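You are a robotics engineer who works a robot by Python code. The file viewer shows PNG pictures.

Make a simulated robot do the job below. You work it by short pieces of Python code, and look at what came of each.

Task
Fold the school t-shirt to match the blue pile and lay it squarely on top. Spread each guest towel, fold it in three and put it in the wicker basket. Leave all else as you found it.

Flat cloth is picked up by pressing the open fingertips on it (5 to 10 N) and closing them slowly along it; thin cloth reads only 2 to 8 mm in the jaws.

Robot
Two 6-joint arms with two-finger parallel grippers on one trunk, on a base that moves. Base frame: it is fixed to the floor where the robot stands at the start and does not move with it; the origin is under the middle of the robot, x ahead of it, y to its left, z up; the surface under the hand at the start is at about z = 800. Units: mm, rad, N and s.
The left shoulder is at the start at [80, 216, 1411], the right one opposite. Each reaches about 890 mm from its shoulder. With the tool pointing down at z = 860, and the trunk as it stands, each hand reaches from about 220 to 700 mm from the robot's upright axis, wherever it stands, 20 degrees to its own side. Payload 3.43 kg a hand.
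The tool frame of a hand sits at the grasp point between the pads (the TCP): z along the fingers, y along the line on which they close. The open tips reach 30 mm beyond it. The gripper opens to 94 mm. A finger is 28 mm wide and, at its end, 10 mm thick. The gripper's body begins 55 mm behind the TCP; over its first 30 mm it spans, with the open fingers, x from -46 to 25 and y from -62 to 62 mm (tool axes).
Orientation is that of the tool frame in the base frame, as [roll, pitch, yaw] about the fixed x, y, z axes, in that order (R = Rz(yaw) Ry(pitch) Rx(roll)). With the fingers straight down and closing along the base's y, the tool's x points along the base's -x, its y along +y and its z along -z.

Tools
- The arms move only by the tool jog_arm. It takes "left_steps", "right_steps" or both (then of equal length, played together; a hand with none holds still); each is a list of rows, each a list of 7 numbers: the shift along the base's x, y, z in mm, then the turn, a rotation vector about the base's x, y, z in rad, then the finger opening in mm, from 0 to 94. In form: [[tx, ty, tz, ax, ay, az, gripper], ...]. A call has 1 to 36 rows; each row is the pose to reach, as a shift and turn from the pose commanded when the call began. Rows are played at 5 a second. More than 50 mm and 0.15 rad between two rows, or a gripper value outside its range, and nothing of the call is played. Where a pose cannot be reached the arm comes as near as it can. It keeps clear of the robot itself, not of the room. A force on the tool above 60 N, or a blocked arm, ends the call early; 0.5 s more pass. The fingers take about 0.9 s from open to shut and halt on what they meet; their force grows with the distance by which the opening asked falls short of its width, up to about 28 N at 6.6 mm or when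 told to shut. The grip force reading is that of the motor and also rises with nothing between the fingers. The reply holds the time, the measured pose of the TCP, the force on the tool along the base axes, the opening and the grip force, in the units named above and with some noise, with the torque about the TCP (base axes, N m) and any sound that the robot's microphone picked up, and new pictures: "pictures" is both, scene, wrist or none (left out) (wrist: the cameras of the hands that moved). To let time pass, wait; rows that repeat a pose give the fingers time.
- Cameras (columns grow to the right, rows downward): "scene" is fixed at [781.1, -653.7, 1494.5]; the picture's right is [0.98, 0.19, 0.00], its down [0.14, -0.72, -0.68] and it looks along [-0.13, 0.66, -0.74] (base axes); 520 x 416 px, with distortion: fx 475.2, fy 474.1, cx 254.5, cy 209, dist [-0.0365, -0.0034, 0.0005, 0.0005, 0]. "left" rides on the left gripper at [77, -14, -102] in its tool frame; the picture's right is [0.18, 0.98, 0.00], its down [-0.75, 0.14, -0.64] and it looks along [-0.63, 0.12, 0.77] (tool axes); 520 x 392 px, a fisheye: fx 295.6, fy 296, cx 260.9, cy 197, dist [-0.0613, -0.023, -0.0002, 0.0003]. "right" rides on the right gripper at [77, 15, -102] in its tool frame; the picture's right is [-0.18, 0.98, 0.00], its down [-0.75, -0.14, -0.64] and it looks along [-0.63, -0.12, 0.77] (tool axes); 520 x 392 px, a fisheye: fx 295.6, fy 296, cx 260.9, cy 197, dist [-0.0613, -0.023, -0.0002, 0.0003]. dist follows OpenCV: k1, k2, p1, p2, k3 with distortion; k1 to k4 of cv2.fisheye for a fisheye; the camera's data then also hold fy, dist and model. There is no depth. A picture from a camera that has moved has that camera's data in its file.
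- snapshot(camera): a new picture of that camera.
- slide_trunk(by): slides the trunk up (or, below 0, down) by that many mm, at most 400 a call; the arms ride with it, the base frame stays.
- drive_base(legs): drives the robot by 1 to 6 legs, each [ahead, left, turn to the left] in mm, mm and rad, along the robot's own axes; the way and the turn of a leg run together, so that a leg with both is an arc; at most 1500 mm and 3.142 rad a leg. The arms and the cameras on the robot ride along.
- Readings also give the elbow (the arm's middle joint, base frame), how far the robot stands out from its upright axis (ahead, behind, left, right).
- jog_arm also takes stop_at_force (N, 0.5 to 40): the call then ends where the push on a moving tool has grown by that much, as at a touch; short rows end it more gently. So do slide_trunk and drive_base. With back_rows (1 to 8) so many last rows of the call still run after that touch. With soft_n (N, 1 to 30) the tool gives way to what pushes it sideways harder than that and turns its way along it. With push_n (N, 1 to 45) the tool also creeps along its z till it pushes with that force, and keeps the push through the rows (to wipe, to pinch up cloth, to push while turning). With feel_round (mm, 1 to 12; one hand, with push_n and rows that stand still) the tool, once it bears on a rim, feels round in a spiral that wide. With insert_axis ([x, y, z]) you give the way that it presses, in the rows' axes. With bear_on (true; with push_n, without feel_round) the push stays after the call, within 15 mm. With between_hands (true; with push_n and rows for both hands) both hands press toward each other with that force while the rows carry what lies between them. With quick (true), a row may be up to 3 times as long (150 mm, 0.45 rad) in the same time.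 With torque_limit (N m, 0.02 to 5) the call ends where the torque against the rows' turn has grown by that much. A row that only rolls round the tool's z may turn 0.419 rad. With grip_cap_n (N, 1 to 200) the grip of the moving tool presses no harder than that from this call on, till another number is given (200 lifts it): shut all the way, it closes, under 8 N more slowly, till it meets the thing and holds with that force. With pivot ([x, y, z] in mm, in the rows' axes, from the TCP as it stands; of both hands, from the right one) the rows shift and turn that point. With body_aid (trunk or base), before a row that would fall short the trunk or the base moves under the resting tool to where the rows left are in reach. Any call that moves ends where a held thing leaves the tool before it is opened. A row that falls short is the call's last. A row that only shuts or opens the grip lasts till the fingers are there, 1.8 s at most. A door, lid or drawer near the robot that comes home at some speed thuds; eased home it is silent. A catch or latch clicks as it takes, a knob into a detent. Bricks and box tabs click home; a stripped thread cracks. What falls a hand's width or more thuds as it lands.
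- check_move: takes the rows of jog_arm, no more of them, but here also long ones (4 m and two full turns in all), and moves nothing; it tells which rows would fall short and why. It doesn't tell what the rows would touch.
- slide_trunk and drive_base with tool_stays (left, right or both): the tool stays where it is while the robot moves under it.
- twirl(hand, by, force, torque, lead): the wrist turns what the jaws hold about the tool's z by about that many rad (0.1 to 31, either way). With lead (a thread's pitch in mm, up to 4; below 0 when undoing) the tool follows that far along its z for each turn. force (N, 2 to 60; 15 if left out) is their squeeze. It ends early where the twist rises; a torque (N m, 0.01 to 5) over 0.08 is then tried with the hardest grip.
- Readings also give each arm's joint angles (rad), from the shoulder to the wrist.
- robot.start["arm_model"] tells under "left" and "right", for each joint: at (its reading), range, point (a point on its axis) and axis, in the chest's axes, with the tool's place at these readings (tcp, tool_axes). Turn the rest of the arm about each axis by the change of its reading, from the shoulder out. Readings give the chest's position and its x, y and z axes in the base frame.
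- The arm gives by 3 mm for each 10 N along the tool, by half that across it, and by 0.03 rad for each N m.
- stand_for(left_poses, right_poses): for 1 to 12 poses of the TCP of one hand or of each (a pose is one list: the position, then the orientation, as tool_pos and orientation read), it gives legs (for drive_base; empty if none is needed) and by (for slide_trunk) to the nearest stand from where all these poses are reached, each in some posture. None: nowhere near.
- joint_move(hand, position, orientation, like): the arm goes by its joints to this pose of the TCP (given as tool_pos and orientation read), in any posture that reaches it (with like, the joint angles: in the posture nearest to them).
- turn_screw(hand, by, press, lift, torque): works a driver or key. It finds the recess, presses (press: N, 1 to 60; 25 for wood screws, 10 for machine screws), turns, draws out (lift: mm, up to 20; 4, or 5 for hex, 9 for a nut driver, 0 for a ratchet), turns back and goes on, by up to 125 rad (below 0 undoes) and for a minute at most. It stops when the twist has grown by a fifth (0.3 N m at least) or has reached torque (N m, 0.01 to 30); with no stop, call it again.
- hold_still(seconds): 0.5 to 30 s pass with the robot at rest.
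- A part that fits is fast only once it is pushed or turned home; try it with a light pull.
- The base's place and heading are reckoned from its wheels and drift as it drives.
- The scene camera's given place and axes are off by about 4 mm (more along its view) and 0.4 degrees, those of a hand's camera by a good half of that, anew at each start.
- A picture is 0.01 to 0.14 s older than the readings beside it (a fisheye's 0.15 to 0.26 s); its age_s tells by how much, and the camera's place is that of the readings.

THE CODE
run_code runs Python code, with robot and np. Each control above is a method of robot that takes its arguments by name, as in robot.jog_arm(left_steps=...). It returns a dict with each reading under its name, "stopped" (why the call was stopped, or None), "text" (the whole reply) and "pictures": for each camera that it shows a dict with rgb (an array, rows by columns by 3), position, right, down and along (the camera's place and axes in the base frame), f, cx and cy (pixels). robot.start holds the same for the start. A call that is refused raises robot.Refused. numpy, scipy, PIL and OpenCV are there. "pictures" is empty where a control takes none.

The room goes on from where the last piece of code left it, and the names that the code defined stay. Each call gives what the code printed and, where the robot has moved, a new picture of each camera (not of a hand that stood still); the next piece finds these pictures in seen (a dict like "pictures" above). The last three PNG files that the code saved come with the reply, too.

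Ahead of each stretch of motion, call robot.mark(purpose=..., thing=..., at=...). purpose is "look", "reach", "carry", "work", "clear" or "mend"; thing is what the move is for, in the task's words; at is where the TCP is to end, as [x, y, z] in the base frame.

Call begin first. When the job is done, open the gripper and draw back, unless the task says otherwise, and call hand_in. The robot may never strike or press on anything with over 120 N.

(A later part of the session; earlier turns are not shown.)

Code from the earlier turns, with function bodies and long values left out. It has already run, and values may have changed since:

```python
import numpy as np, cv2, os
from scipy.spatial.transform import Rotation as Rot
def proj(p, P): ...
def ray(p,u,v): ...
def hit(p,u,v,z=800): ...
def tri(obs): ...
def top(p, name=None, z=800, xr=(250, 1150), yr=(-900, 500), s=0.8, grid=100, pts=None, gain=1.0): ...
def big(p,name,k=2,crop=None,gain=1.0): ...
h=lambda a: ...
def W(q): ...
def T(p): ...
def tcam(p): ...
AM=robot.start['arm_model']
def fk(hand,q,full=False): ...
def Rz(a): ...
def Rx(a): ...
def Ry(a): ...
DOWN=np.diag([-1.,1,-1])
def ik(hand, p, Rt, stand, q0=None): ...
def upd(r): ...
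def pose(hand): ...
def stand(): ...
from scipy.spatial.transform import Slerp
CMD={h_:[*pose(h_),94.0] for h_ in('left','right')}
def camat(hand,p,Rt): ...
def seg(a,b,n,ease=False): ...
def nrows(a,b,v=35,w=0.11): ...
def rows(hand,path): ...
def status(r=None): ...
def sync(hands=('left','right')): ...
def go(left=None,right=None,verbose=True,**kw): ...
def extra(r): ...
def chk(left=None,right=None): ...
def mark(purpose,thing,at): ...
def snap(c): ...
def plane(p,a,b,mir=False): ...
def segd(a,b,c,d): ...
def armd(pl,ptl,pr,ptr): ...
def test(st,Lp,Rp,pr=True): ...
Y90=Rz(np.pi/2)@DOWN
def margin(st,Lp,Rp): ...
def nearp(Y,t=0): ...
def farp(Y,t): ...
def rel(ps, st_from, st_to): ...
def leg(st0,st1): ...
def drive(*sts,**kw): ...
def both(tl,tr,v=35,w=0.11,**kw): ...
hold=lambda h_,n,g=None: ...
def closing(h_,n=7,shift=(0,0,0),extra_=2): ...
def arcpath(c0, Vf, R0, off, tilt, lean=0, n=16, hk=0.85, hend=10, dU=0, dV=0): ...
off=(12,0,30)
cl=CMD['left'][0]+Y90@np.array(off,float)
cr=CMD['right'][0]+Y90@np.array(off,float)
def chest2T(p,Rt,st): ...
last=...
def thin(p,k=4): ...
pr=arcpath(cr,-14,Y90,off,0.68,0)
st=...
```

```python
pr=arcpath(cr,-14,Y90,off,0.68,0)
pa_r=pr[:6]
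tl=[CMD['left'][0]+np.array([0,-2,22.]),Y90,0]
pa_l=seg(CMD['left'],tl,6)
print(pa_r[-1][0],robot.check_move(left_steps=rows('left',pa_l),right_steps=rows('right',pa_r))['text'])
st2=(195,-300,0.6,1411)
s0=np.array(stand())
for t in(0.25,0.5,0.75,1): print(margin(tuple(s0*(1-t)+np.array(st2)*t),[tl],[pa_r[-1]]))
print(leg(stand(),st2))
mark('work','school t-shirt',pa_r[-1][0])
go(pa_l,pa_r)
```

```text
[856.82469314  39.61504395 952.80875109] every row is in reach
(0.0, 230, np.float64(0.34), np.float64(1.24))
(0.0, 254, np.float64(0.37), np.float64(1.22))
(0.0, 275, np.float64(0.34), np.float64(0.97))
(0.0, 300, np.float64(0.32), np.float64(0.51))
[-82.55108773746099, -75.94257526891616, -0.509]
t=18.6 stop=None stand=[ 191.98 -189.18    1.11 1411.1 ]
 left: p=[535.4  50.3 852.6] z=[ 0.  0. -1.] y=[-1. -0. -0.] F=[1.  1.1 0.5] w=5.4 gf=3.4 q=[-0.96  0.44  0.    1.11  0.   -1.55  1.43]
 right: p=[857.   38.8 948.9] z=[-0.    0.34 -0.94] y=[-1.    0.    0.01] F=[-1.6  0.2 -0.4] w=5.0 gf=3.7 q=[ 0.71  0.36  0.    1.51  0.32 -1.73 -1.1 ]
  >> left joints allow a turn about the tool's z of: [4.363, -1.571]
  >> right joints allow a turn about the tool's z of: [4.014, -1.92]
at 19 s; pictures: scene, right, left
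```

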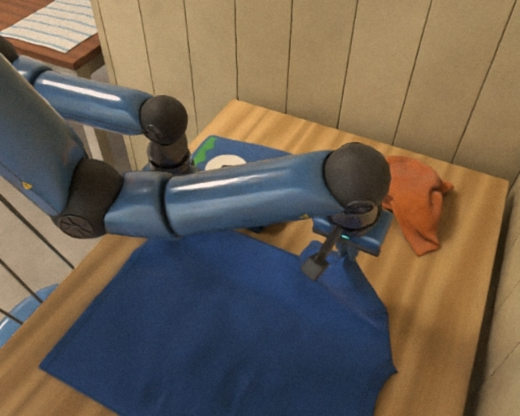

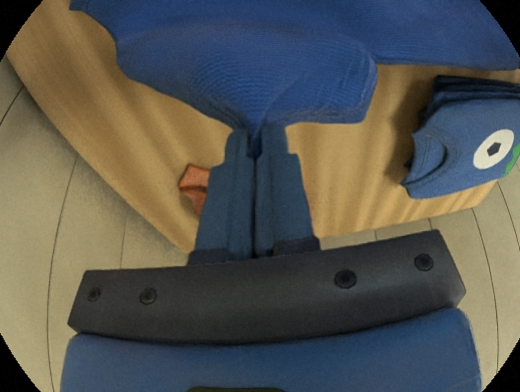

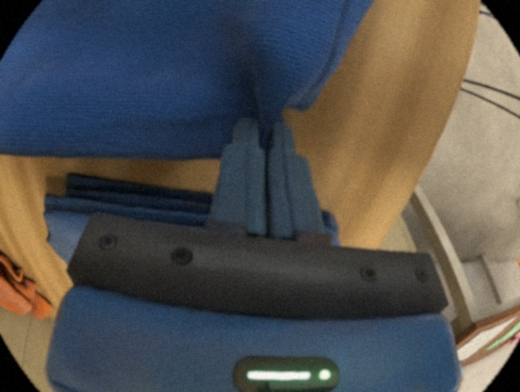

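```python
keep={h_:[CMD[h_][0].copy(),CMD[h_][1].copy()] for h_ in CMD}
mark('work','school t-shirt',CMD['right'][0])
drive(st2,tool_stays='both')
def resume(hands=('left','right')):
    for h_ in hands:
        print(h_,'drift',(CMD[h_][0]-keep[h_][0]).round(1))
resume()
```

```text
t=23.3 stop=None stand=[ 194.63 -299.82    0.6  1411.1 ]
 left: p=[536.2  51.4 852.2] z=[-0.01  0.   -1.  ] y=[-1.    0.01  0.01] F=[2.8 0.3 1. ] w=5.4 gf=3.2 q=[-0.29  0.17  0.    1.51 -0.   -1.68  1.26]
 right: p=[857.4  39.5 948.2] z=[-0.    0.34 -0.94] y=[-1.  0.  0.] F=[-0.3 -0.8  0.4] w=5.0 gf=3.5 q=[-0.11  0.96  0.    0.45  0.28 -1.19 -0.94]
left drift [ 1.6  1.  -3. ]
right drift [ 0.6 -0.1 -4.6]
at 23 s; pictures: scene
```

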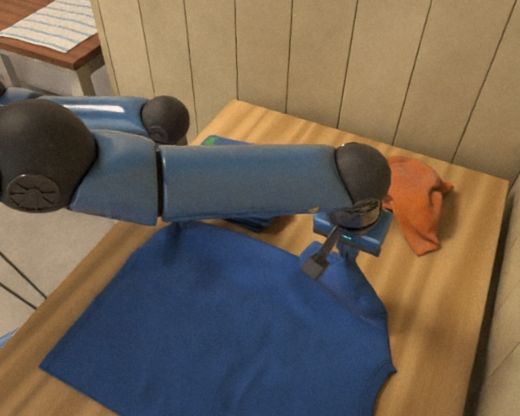

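```python
def resample(path,n):
    m=len(path)-1;out=[]
    for i in range(1,n+1):
        x=i/n*m;j=min(int(x),m-1);t=x-j
        a,b=path[j],path[j+1]
        out.append([np.asarray(a[0],float)*(1-t)+np.asarray(b[0],float)*t,Slerp([0,1],Rot.from_matrix([a[1],b[1]]))(t).as_matrix(),a[2]*(1-t)+b[2]*t])
    return out
pl=arcpath(cl,-14,Y90,off,0.6,0,hend=12);pr=arcpath(cr,-14,Y90,off,0.68,0,hend=14)
pa_l=resample([CMD['left']]+pl[2:],14);pa_r=resample([CMD['right']]+pr[6:],14)
print(margin(stand(),pa_l,pa_r),robot.check_move(left_steps=rows('left',pa_l),right_steps=rows('right',pa_r))['text'])
mark('work','school t-shirt',pa_r[-1][0])
go(pa_l,pa_r)
R4=snap('right');L4=snap('left');S4=snap('scene')
top(S4,'a.png',z=805,xr=(400,1050),yr=(-400,300),s=1.4,grid=50,gain=1.5)
big(R4,'b.png',2,gain=1.4);big(L4,'c.png',2,gain=1.4)
```

```text
(0.0, 197, np.float64(0.22), np.float64(0.74)) every row is in reach
t=27.0 stop=None stand=[ 194.53 -299.84    0.6  1411.1 ]
 left: p=[534.6 -76.  846.9] z=[-0.    0.56 -0.83] y=[-1.  0.  0.] F=[2.7 1.1 0.7] w=5.4 gf=3.4 q=[-0.88  0.16  0.    1.39 -0.58 -1.72  1.82]
 right: p=[ 856.2 -161.1  848. ] z=[ 0.    0.63 -0.78] y=[-1.  0. -0.] F=[0.8 0.3 1.2] w=5.1 gf=4.3 q=[ 0.3   0.45  0.    0.95  0.69 -1.25 -1.46]
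  >> left joints allow a turn about the tool's z of: [4.712, -1.047]
  >> right joints allow a turn about the tool's z of: [4.363, -1.396]
at 27 s; pictures: scene, right, left, a.png, b.png, c.png
```

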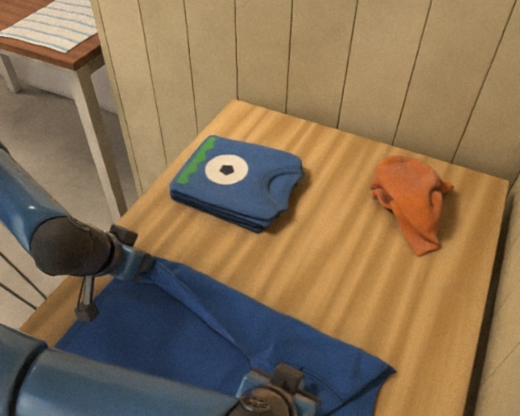

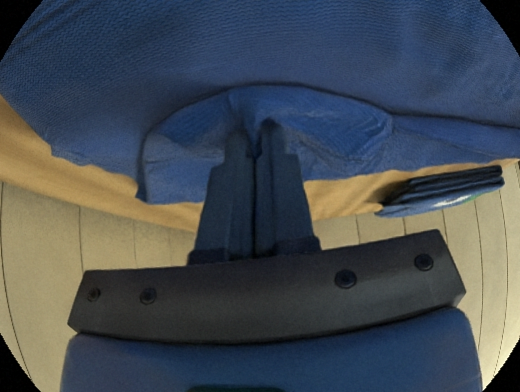

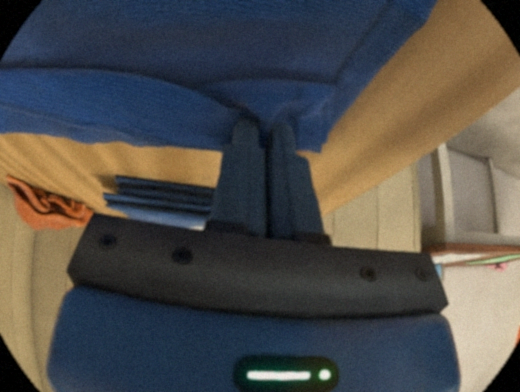

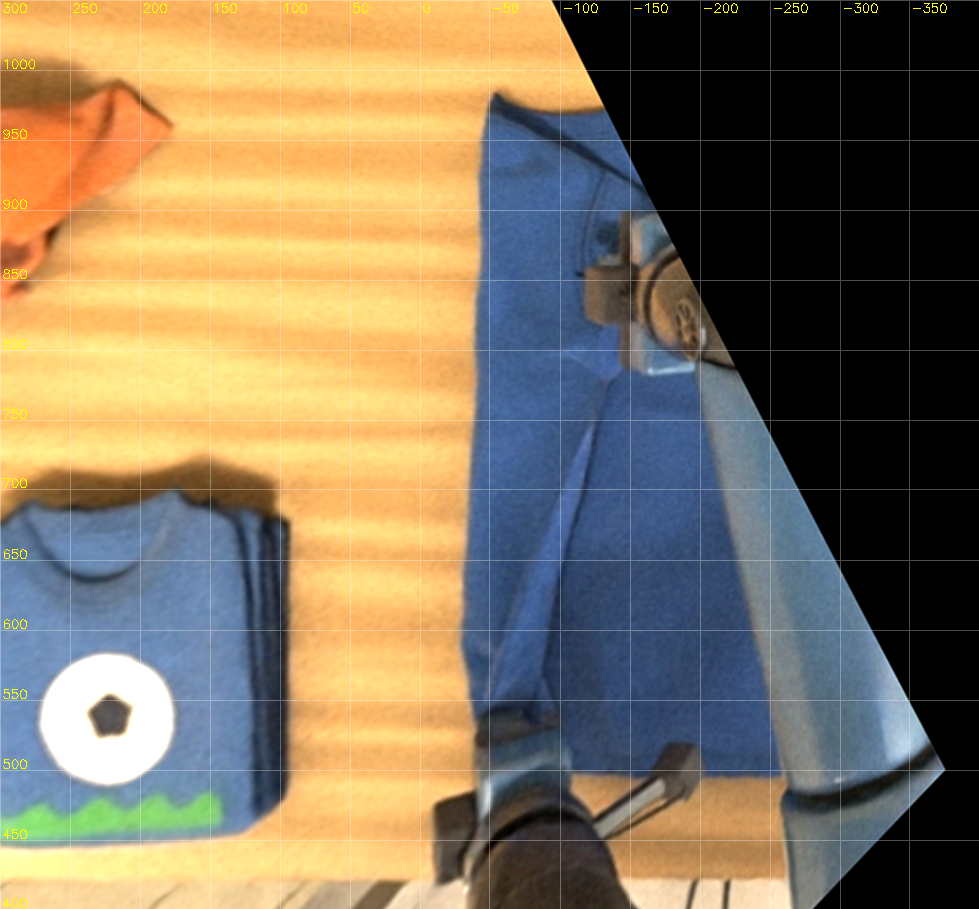

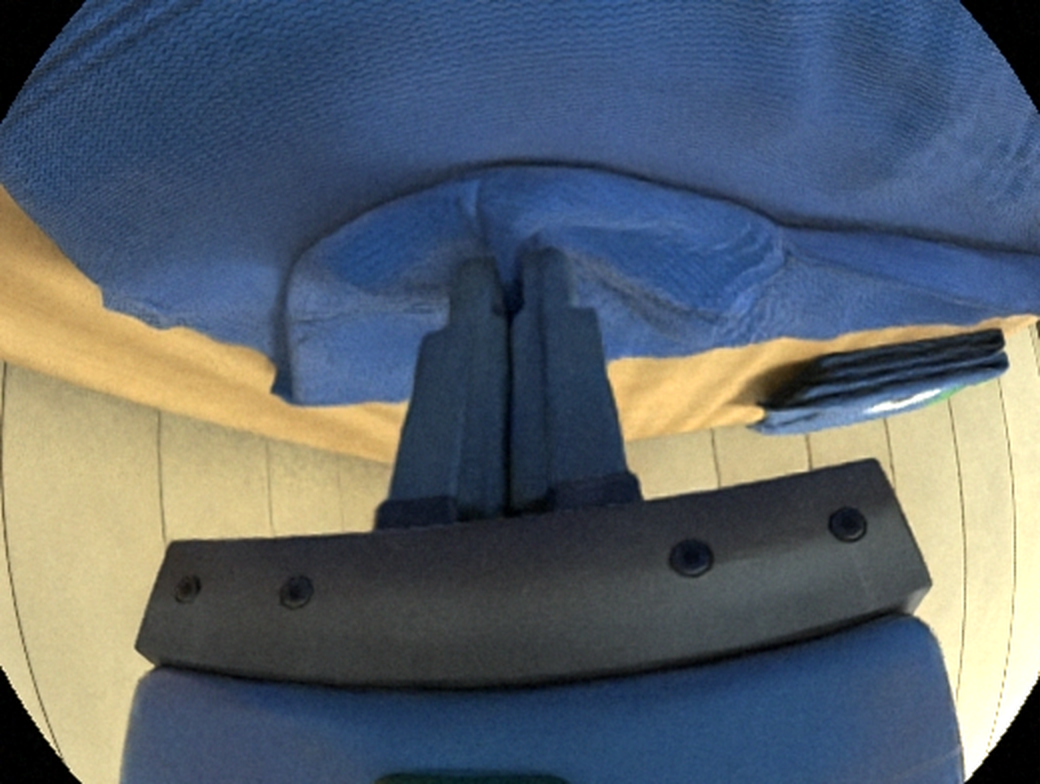

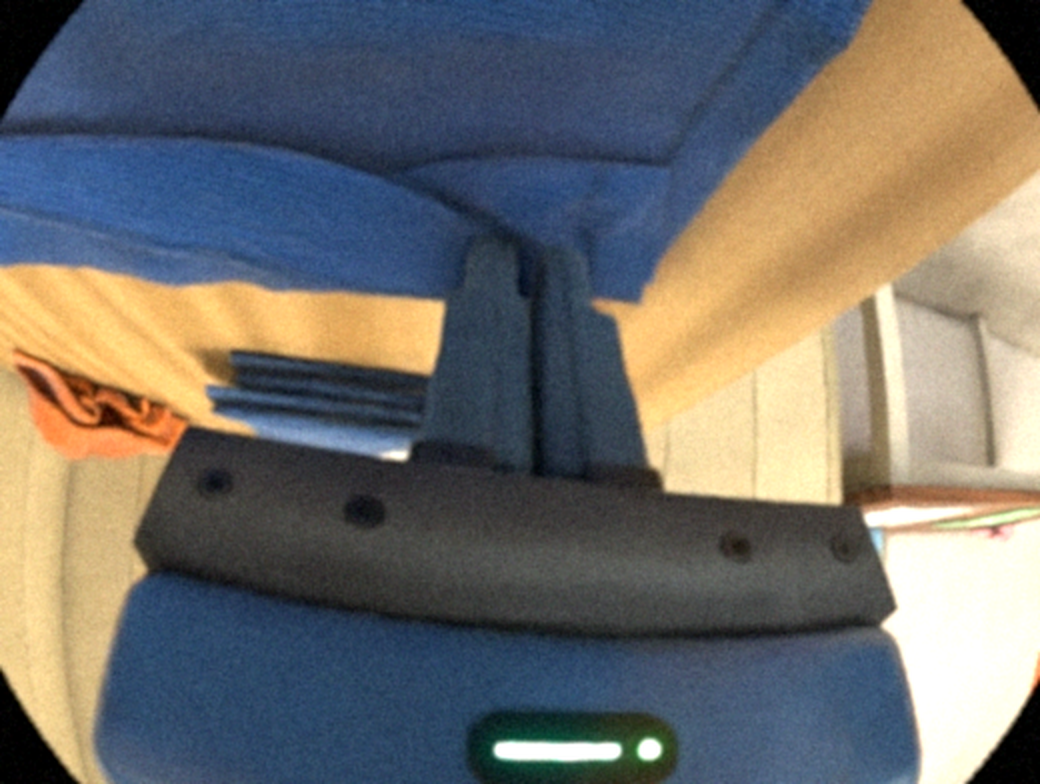

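```python
def cp(U_,V_,h_,t,g=0,R0=Y90,o=off,z0=803):
    Rt=Rx(t)@R0;return [np.array([U_,V_,z0+h_])-Rt@np.array(o,float),Rt,g]
def way(h_,pts,ns):
    out=[];a=CMD[h_]
    for b,n in zip(pts,ns): out+=seg(a,b,n);a=b
    return out
pa_l=way('left',[cp(533,-21,72,0.95),cp(533,6,46,1.0)],[7,3])
pa_r=way('right',[cp(857,-27,158,0.95),cp(857,8,124,1.0)],[7,3])
fin_l=cp(531,-26,24,1.0);fin_r=cp(857,-99,24,1.0)
print(margin(stand(),pa_l+[fin_l],pa_r+[fin_r]),robot.check_move(left_steps=rows('left',pa_l+[fin_l]),right_steps=rows('right',pa_r+[fin_r]))['text'])
```

```text
(0.0, 168, np.float64(0.18), np.float64(0.65)) every row is in reach
at 27 s; pictures: scene
```

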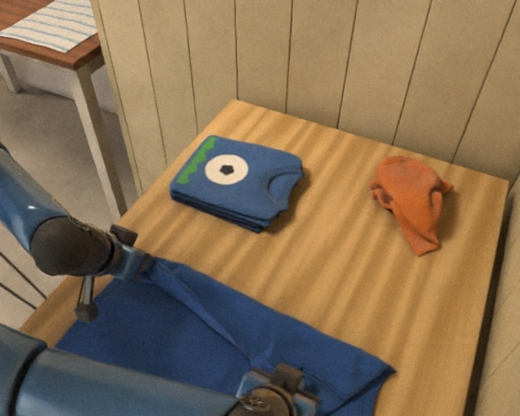

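```python
mark('mend','school t-shirt',pa_r[-1][0])
go(pa_l,pa_r)
R4=snap('right');L4=snap('left');S4=snap('scene')
top(S4,'a.png',z=805,xr=(400,1050),yr=(-400,300),s=1.4,grid=50,gain=1.3)
big(R4,'b.png',2,gain=1.4);big(L4,'c.png',2,gain=1.4)
```

```text
t=29.7 stop=None stand=[ 194.53 -299.84    0.6  1411.1 ]
 left: p=[532.2 -13.5 875.6] z=[ 0.    0.84 -0.54] y=[-1.  0. -0.] F=[ 4.3  1.3 -0.2] w=5.4 gf=2.8 q=[-0.87  0.17  0.    1.29 -0.96 -1.73  1.82]
 right: p=[856.8 -11.4 953.6] z=[ 0.    0.84 -0.54] y=[-1.  0.  0.] F=[ 1.1 -1.3 -1.2] w=5.0 gf=3.3 q=[ 0.11  0.56  0.    0.95  0.97 -1.13 -1.36]
  >> left joints allow a turn about the tool's z of: [4.712, -1.047]
  >> right joints allow a turn about the tool's z of: [4.363, -1.571]
at 30 s; pictures: scene, right, left, a.png, b.png, c.png
```

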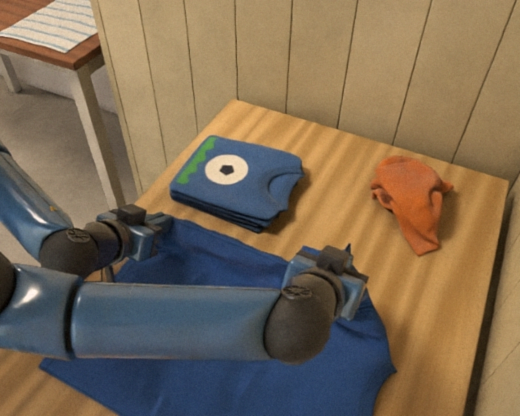

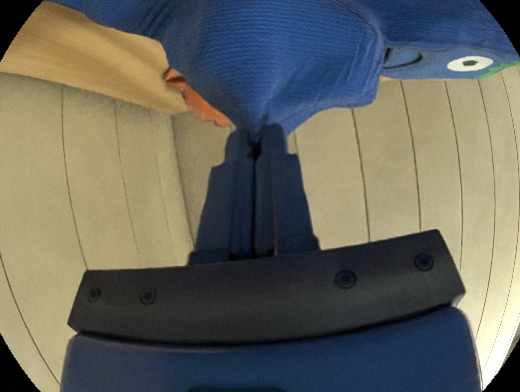

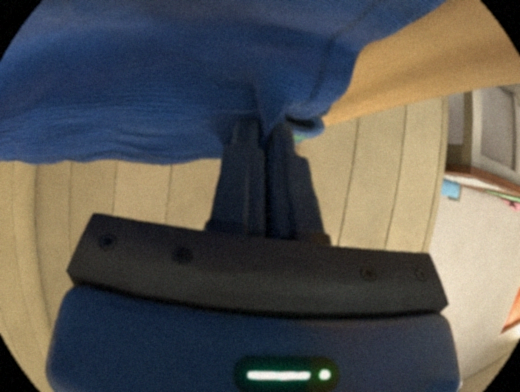

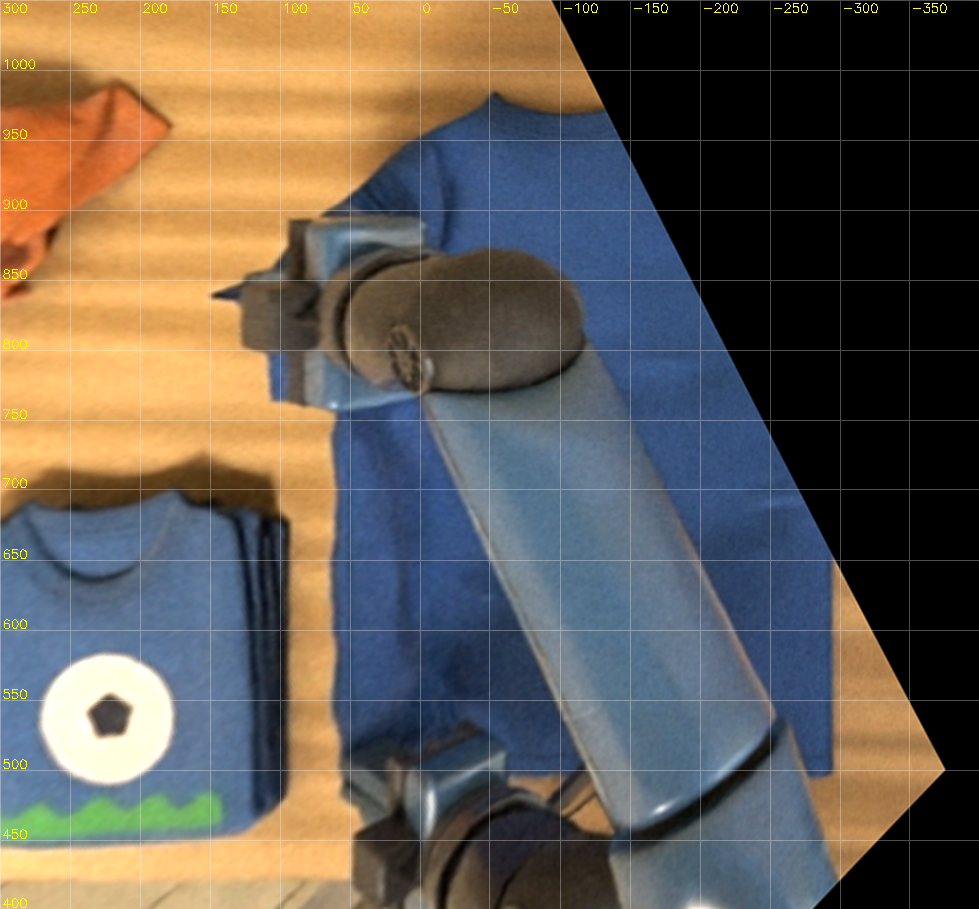

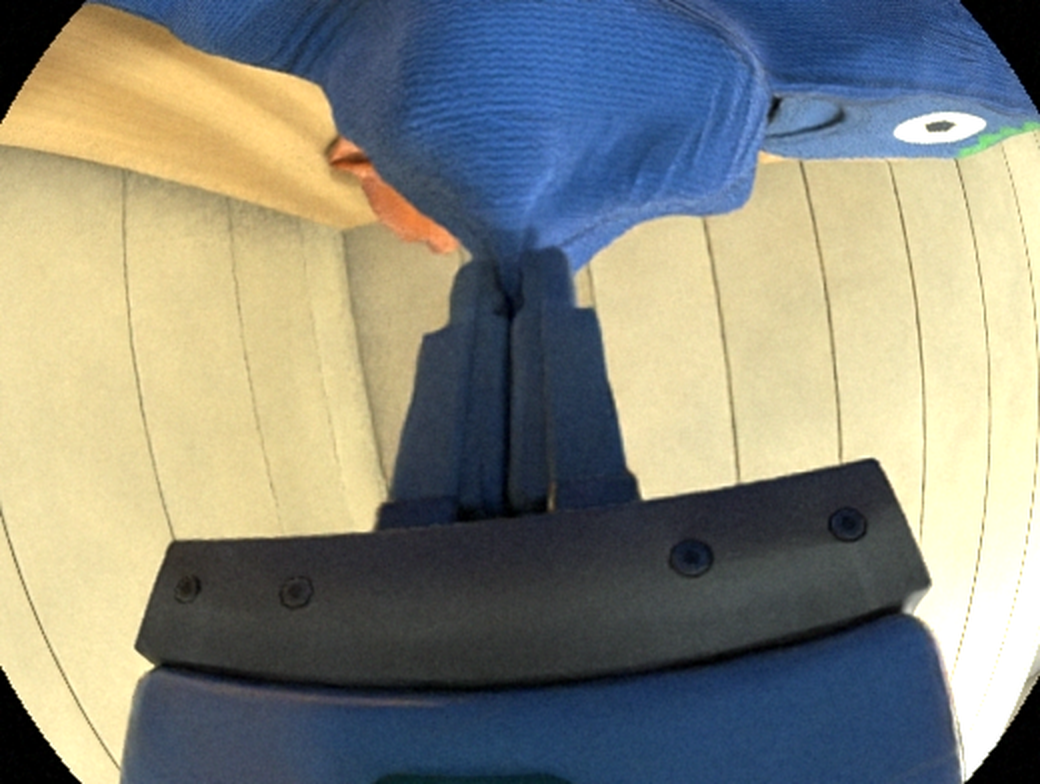

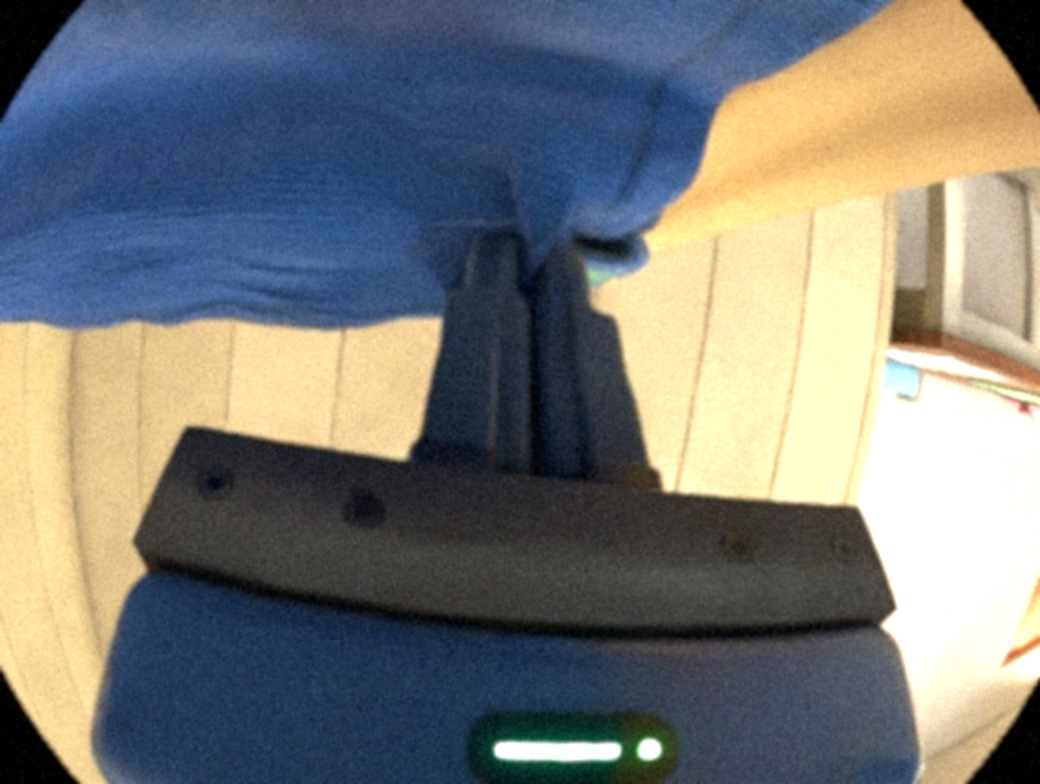

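```python
fin_l=cp(531,-32,24,1.0);fin_r=cp(857,-108,24,1.0)
mark('work','school t-shirt',fin_r[0])
go(way('left',[fin_l],[7]),way('right',[fin_r],[7]))
def look(z=805,xr=(400,1050),yr=(-400,300),s=1.4,g=1.3,hands=True):
    global Rn,Ln,Sn
    Rn=snap('right');Ln=snap('left');Sn=snap('scene')
    top(Sn,'a.png',z=z,xr=xr,yr=yr,s=s,grid=50,gain=g)
    if hands: big(Rn,'b.png',2,gain=1.4);big(Ln,'c.png',2,gain=1.4)
look()
```

```text
t=31.7 stop=None stand=[ 194.56 -299.94    0.6  1411.1 ]
 left: p=[530.5 -51.2 853.6] z=[ 0.    0.84 -0.54] y=[-1.  0. -0.] F=[ 4.2  0.6 -0.1] w=5.4 gf=4.0 q=[-0.96  0.22  0.    1.15 -0.93 -1.75  1.94]
 right: p=[ 856.5 -127.6  853.6] z=[ 0.    0.84 -0.54] y=[-1.  0.  0.] F=[1.2 0.5 1. ] w=5.0 gf=3.4 q=[ 0.32  0.52  0.    0.68  1.09 -1.15 -1.76]
  >> left joints allow a turn about the tool's z of: [4.887, -1.047]
  >> right joints allow a turn about the tool's z of: [4.712, -1.222]
at 32 s; pictures: scene, right, left, a.png, b.png, c.png
```

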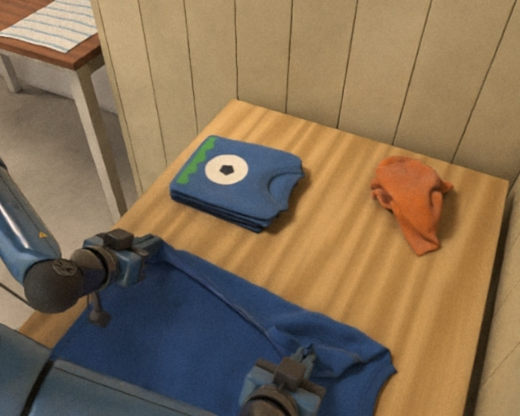

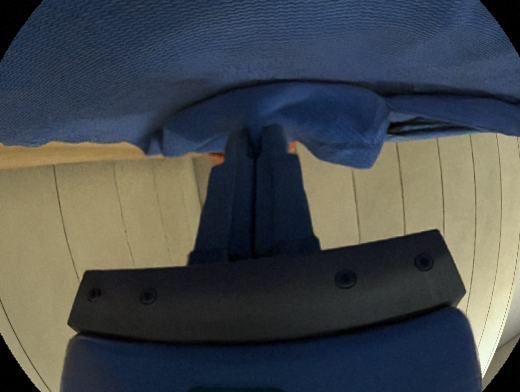

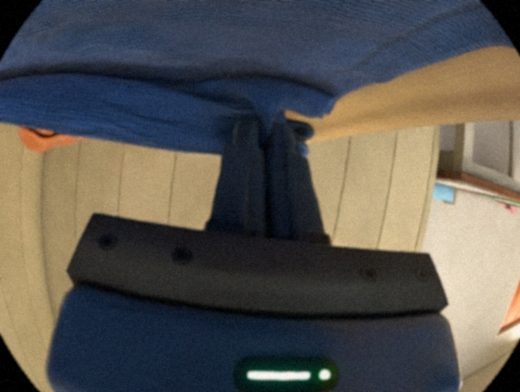

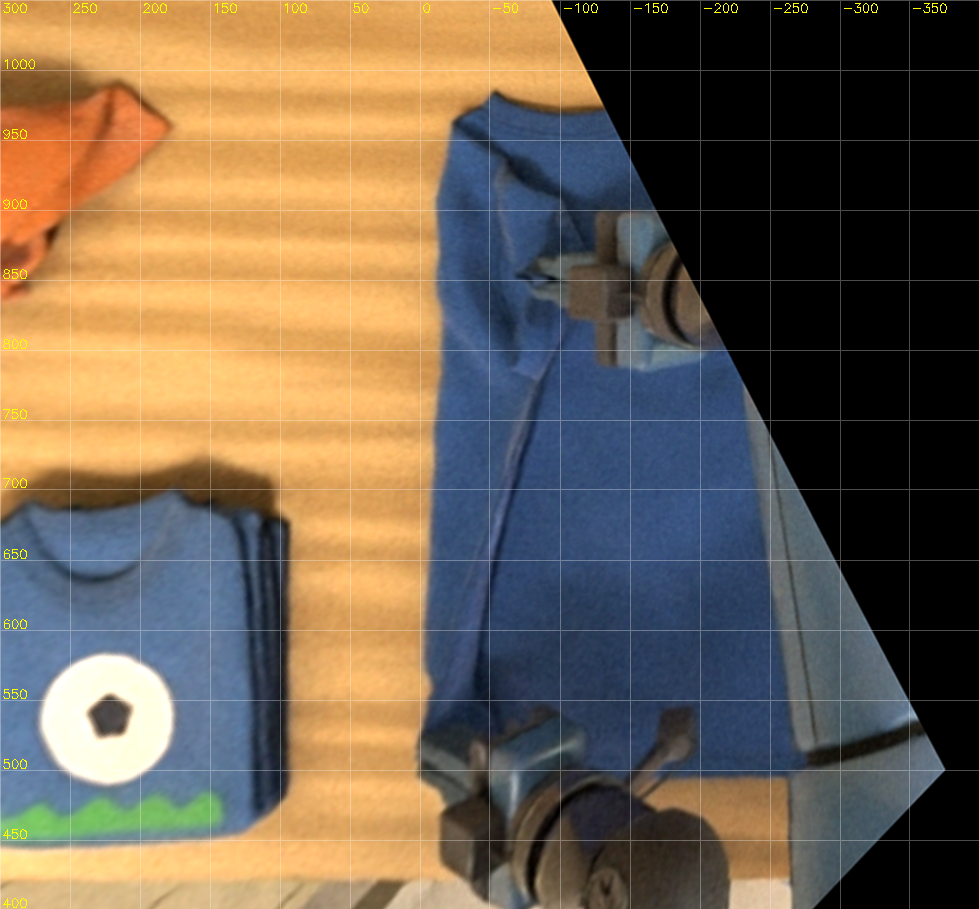

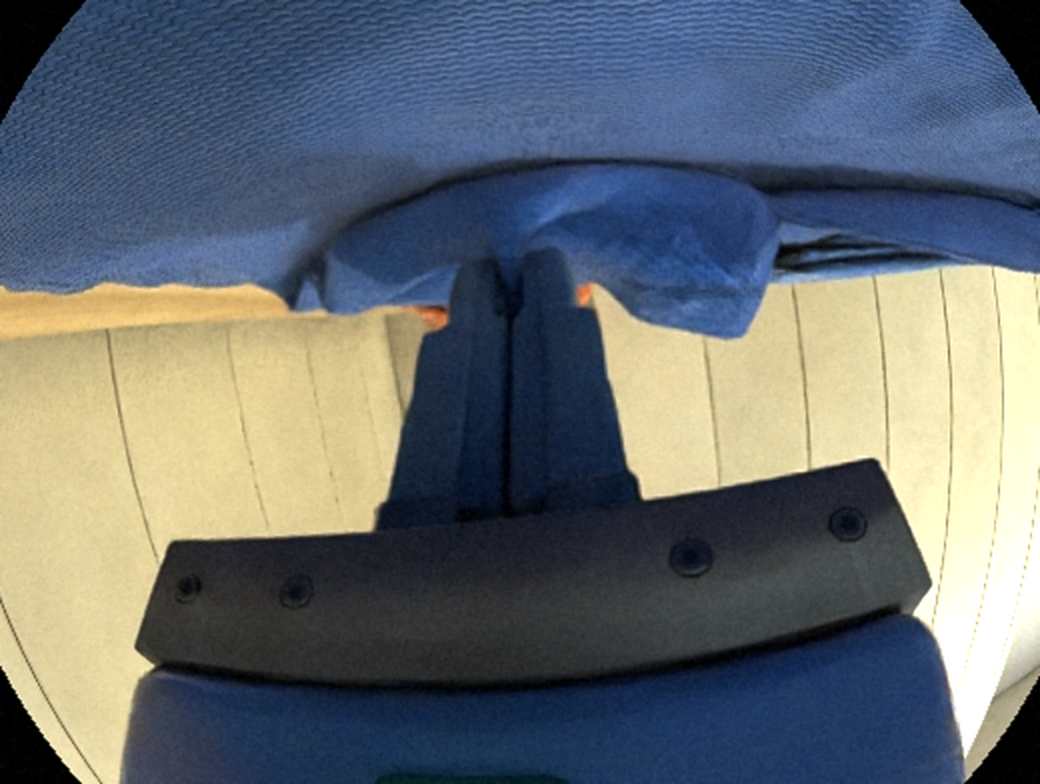

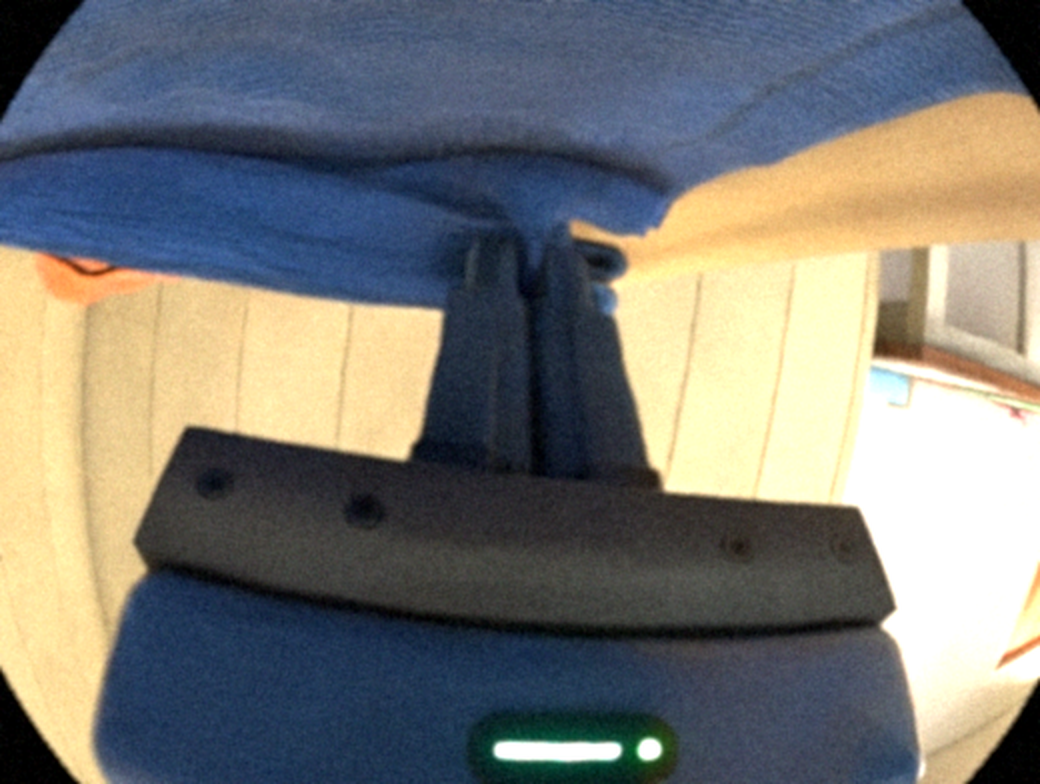

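```python
pa_l=way('left',[cp(529,-52,20,0.8),cp(525,-56,20,0.77,24),cp(522,-78,36,0.58,34),cp(522,-80,95,0.35,34)],[3,2,3,3])
pa_r=way('right',[cp(857,-113,24,1.0),cp(857,-120,24,1.0,24),cp(857,-170,40,0.85,34),cp(857,-215,110,0.5,34)],[3,2,3,3])
print(margin(stand(),pa_l,pa_r),robot.check_move(left_steps=rows('left',pa_l),right_steps=rows('right',pa_r))['text'])
mark('clear','school t-shirt',pa_r[-1][0])
go(pa_l,pa_r)
look()
```

```text
(0.0, 205, np.float64(0.06), np.float64(0.68)) every row is in reach
t=34.5 stop=None stand=[ 194.53 -299.84    0.6  1411.  ]
 left: p=[521.7 -79.1 930.8] z=[ 0.    0.35 -0.94] y=[-1.  0.  0.] F=[ 1.8  0.8 -0.7] w=34.4 gf=0.1 q=[-0.79  0.11  0.    1.79 -0.37 -1.95  1.63]
 right: p=[ 856.7 -219.6  945.8] z=[-0.    0.48 -0.88] y=[-1.  0.  0.] F=[ 0.9 -0.7 -0.5] w=33.6 gf=0.1 q=[ 0.36  0.39  0.    1.41  0.49 -1.66 -1.25]
  >> left joints allow a turn about the tool's z of: [4.538, -1.222]
  >> right joints allow a turn about the tool's z of: [4.189, -1.745]
at 34 s; pictures: scene, right, left, a.png, b.png, c.png
```

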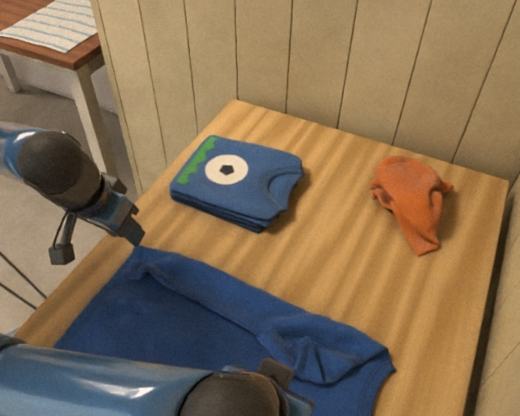

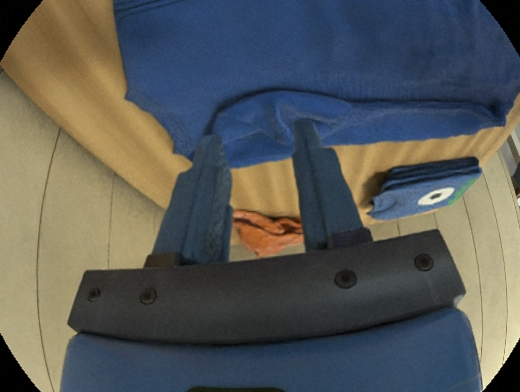

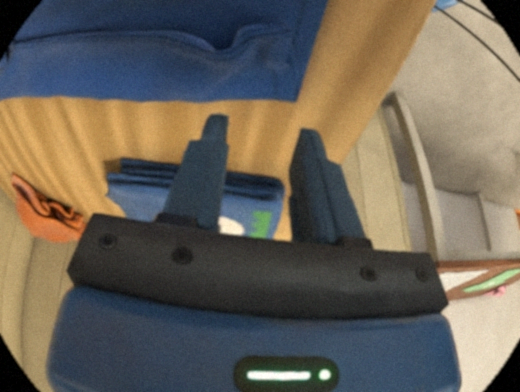

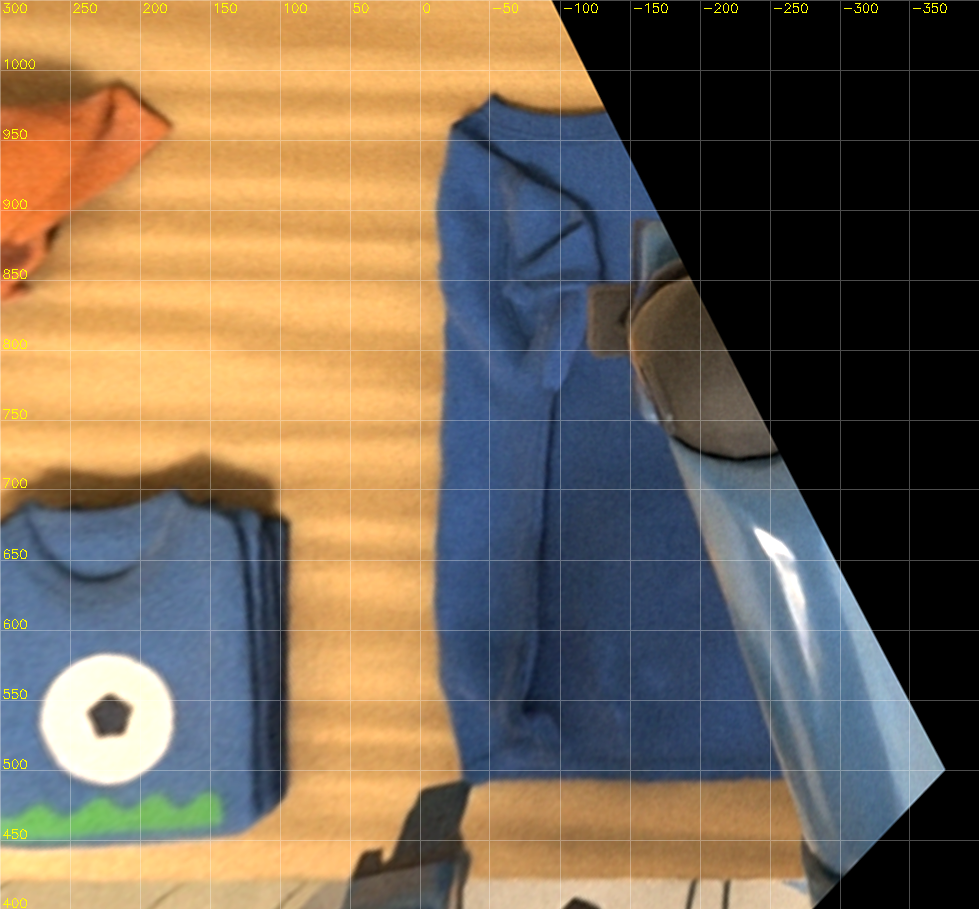

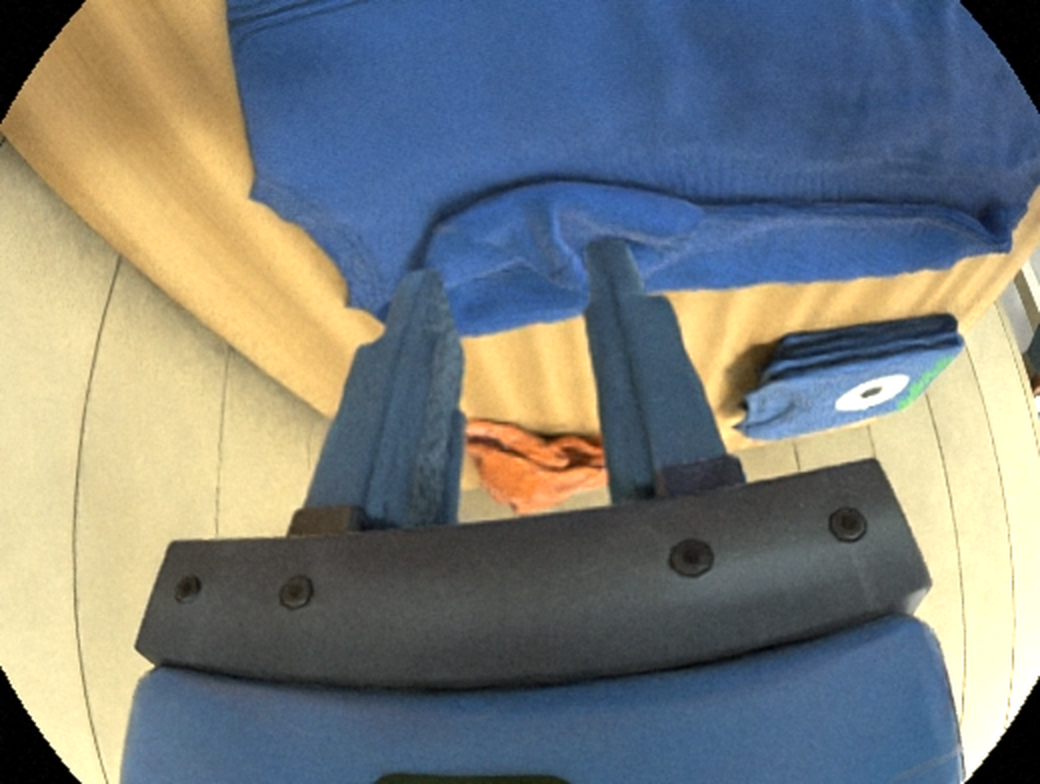

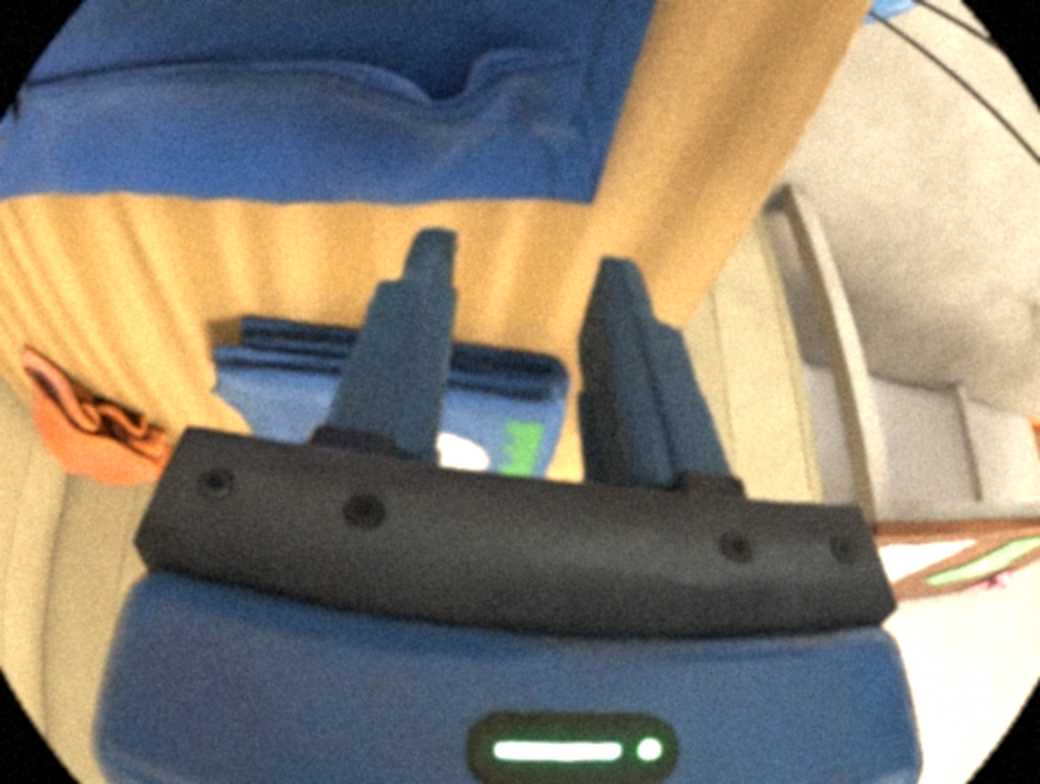

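```python
big(Sn,'a.png',6,(240,290,410,416),1.9);big(Rn,'b.png',5,(170,60,380,190),1.7)
top(Rn,'c.png',z=805,xr=(480,1050),yr=(-330,60),s=1.6,grid=50,gain=1.5)
```

```text
at 34 s; pictures: a.png, b.png, c.png
```

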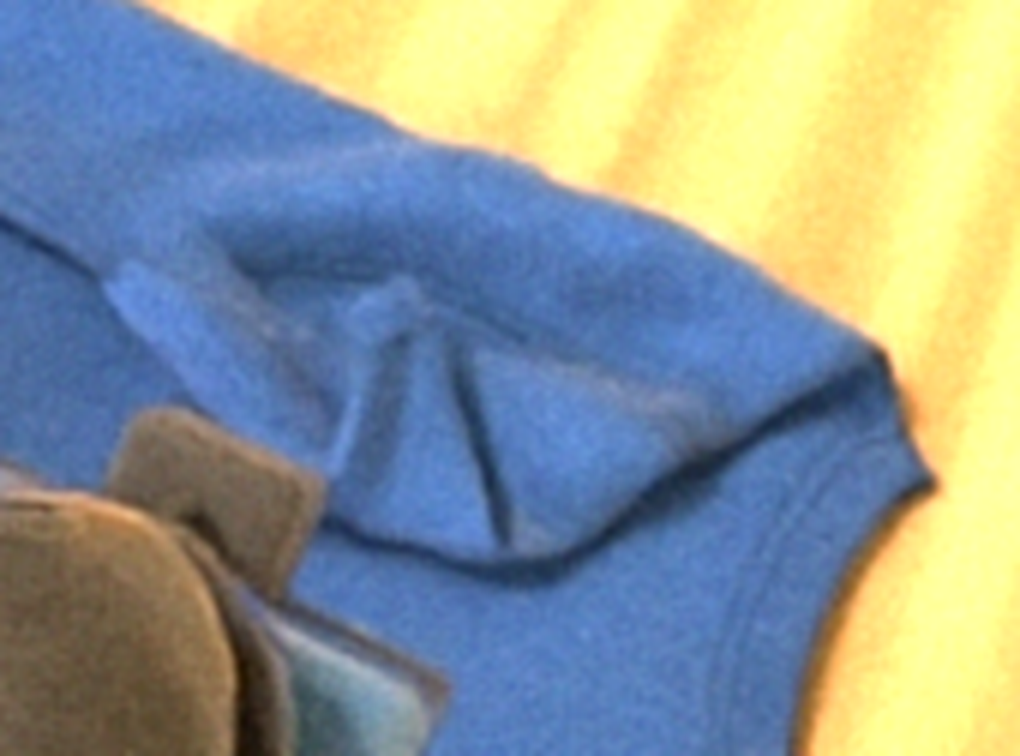

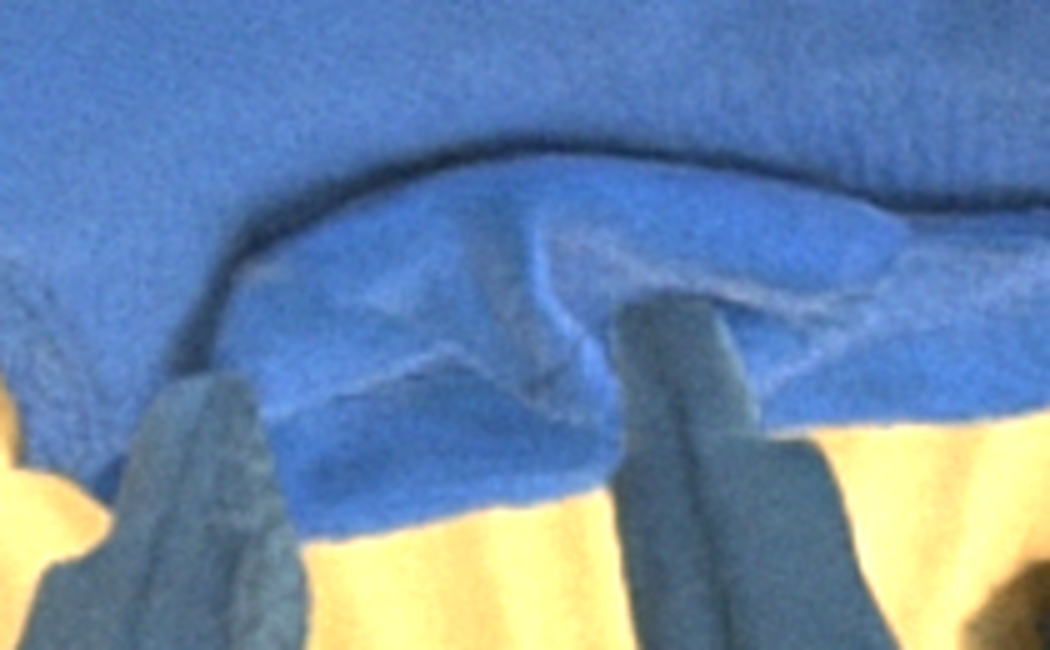

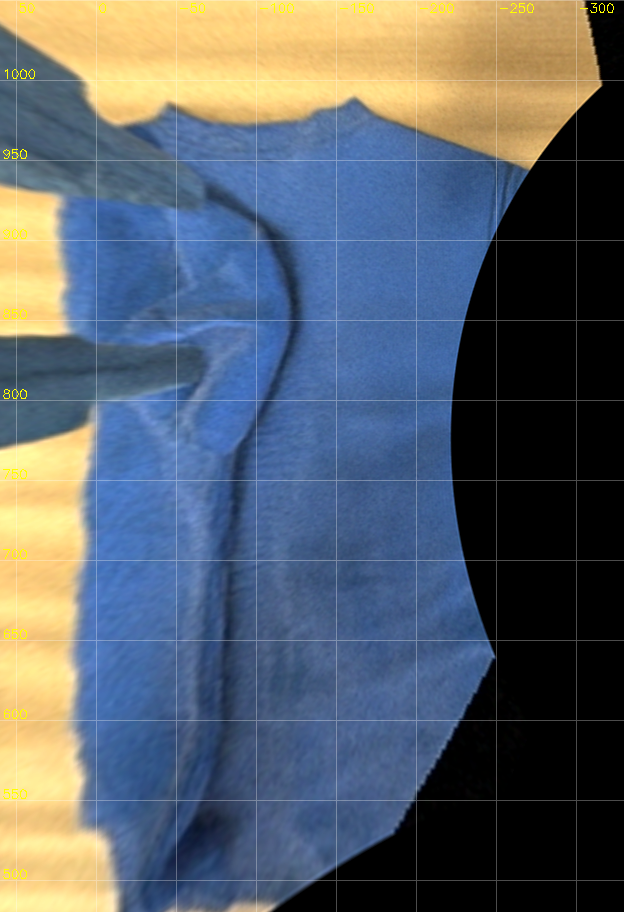

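```python
print('tip',tri([(Sn,306.7,339.2),(Rn,290,142)]))
print('cuff corner',tri([(Sn,260.8,335),(Rn,351,105)]))
print('rib root',tri([(Sn,296,368),(Rn,277,103)]))
print('neck L',tri([(Sn,395.5,370.5),(Rn,173.5,153.5)]))
def tipp(U_,V_,z,Rt,g): return [np.array([U_,V_,z])-Rt@np.array([0,0,30.]),Rt,g]
Rs=Ry(-0.45)@Y90
pts=[tipp(843,-60,868,Rs,8),tipp(843,-42,824,Rs,8),tipp(843,-70,817,Rs,8),tipp(845,-190,818,Rs,8),tipp(850,-240,890,Rs,20)]
pa_r=way('right',pts,[6,3,2,6,3])
print(margin(stand(),[CMD['left']]*len(pa_r),pa_r),robot.check_move(right_steps=rows('right',pa_r))['text'])
```

```text
tip (array([843.68607042, -83.39962562, 841.73821715]), [3.8706791379993115, 3.8706791379993])
cuff corner (array([774.46163742, -97.38880498, 816.41761973]), [3.3006670942325633, 3.300667094232384])
rib root (array([ 847.48895245, -123.76196677,  822.47782253]), [1.5807005748984462, 1.5807005748985696])
neck L (array([980.97981546, -55.30997892, 811.68986555]), [1.5688820111249597, 1.56888201112516])
(0.0, 91, np.float64(0.06), np.float64(0.84)) every row is in reach
at 34 s; pictures: scene
```

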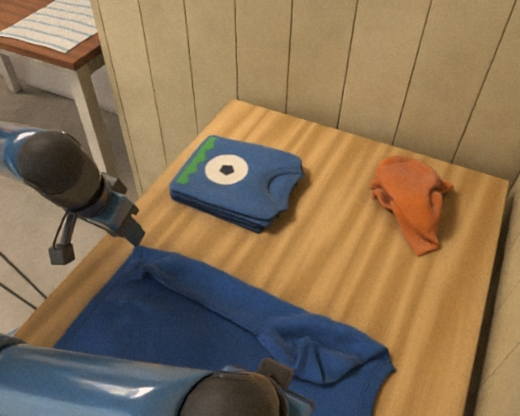

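```python
def nearR(t=0.75): return [cp(520,-270,0,0,0,o=(-12,0,30)),cp(525,-216,50,-t*0.7,0,o=(-12,0,30)),cp(525,-178,20,-t,0,o=(-12,0,30))]
def farR(t,ln): return [tipp(872,-370,803,DOWN,0),tipp(872,-216,940,Rx(-t/2)@Ry(-ln/2)@DOWN,0),tipp(872,-85,825,Rx(-t)@Ry(-ln)@DOWN,0)]
import itertools
print('single')
for t,ln in((0.5,0.0),(0.5,0.4),(0.25,0.4),(0.25,0)):
  for V_,hd,cz in itertools.product((-420,-380,-340,-300),(0.3,0.45,0.6,0.75),(1411,1350,1300)):
    st=(197,V_,hd,cz);m=margin(st,nearR()[::-1],farR(t,ln)[::-1])
    if m[0]<1 and m[1]>100:print(t,ln,st,m[1],float(m[2]),float(m[3]))
print('start')
for V_,hd in itertools.product((-420,-380,-340,-300),(0.3,0.45,0.6)):
    st=(197,V_,hd,1411);m=margin(st,nearR()[:2],farR(0.5,0)[:2])
    if m[0]<1 and m[1]>100:print(st,m[1],float(m[2]),float(m[3]))
print('end')
for V_,hd in itertools.product((-300,-260,-220,-180),(0.45,0.6,0.75,0.9)):
    st=(197,V_,hd,1411);m=margin(st,nearR()[1:],farR(0.5,0)[1:])
    if m[0]<1 and m[1]>100:print(st,m[1],float(m[2]),float(m[3]))
```

```text
single
0.25 0.4 (197, -340, 0.45, 1300) 172 -0.0 0.39
start
(197, -420, 0.6, 1411) 218 0.2 0.58
(197, -380, 0.45, 1411) 213 0.24 0.39
(197, -380, 0.6, 1411) 194 0.22 0.85
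(197, -340, 0.45, 1411) 190 0.28 0.75
(197, -300, 0.3, 1411) 190 0.35 0.6
end
at 34 s; pictures: none, as the robot has not moved
```

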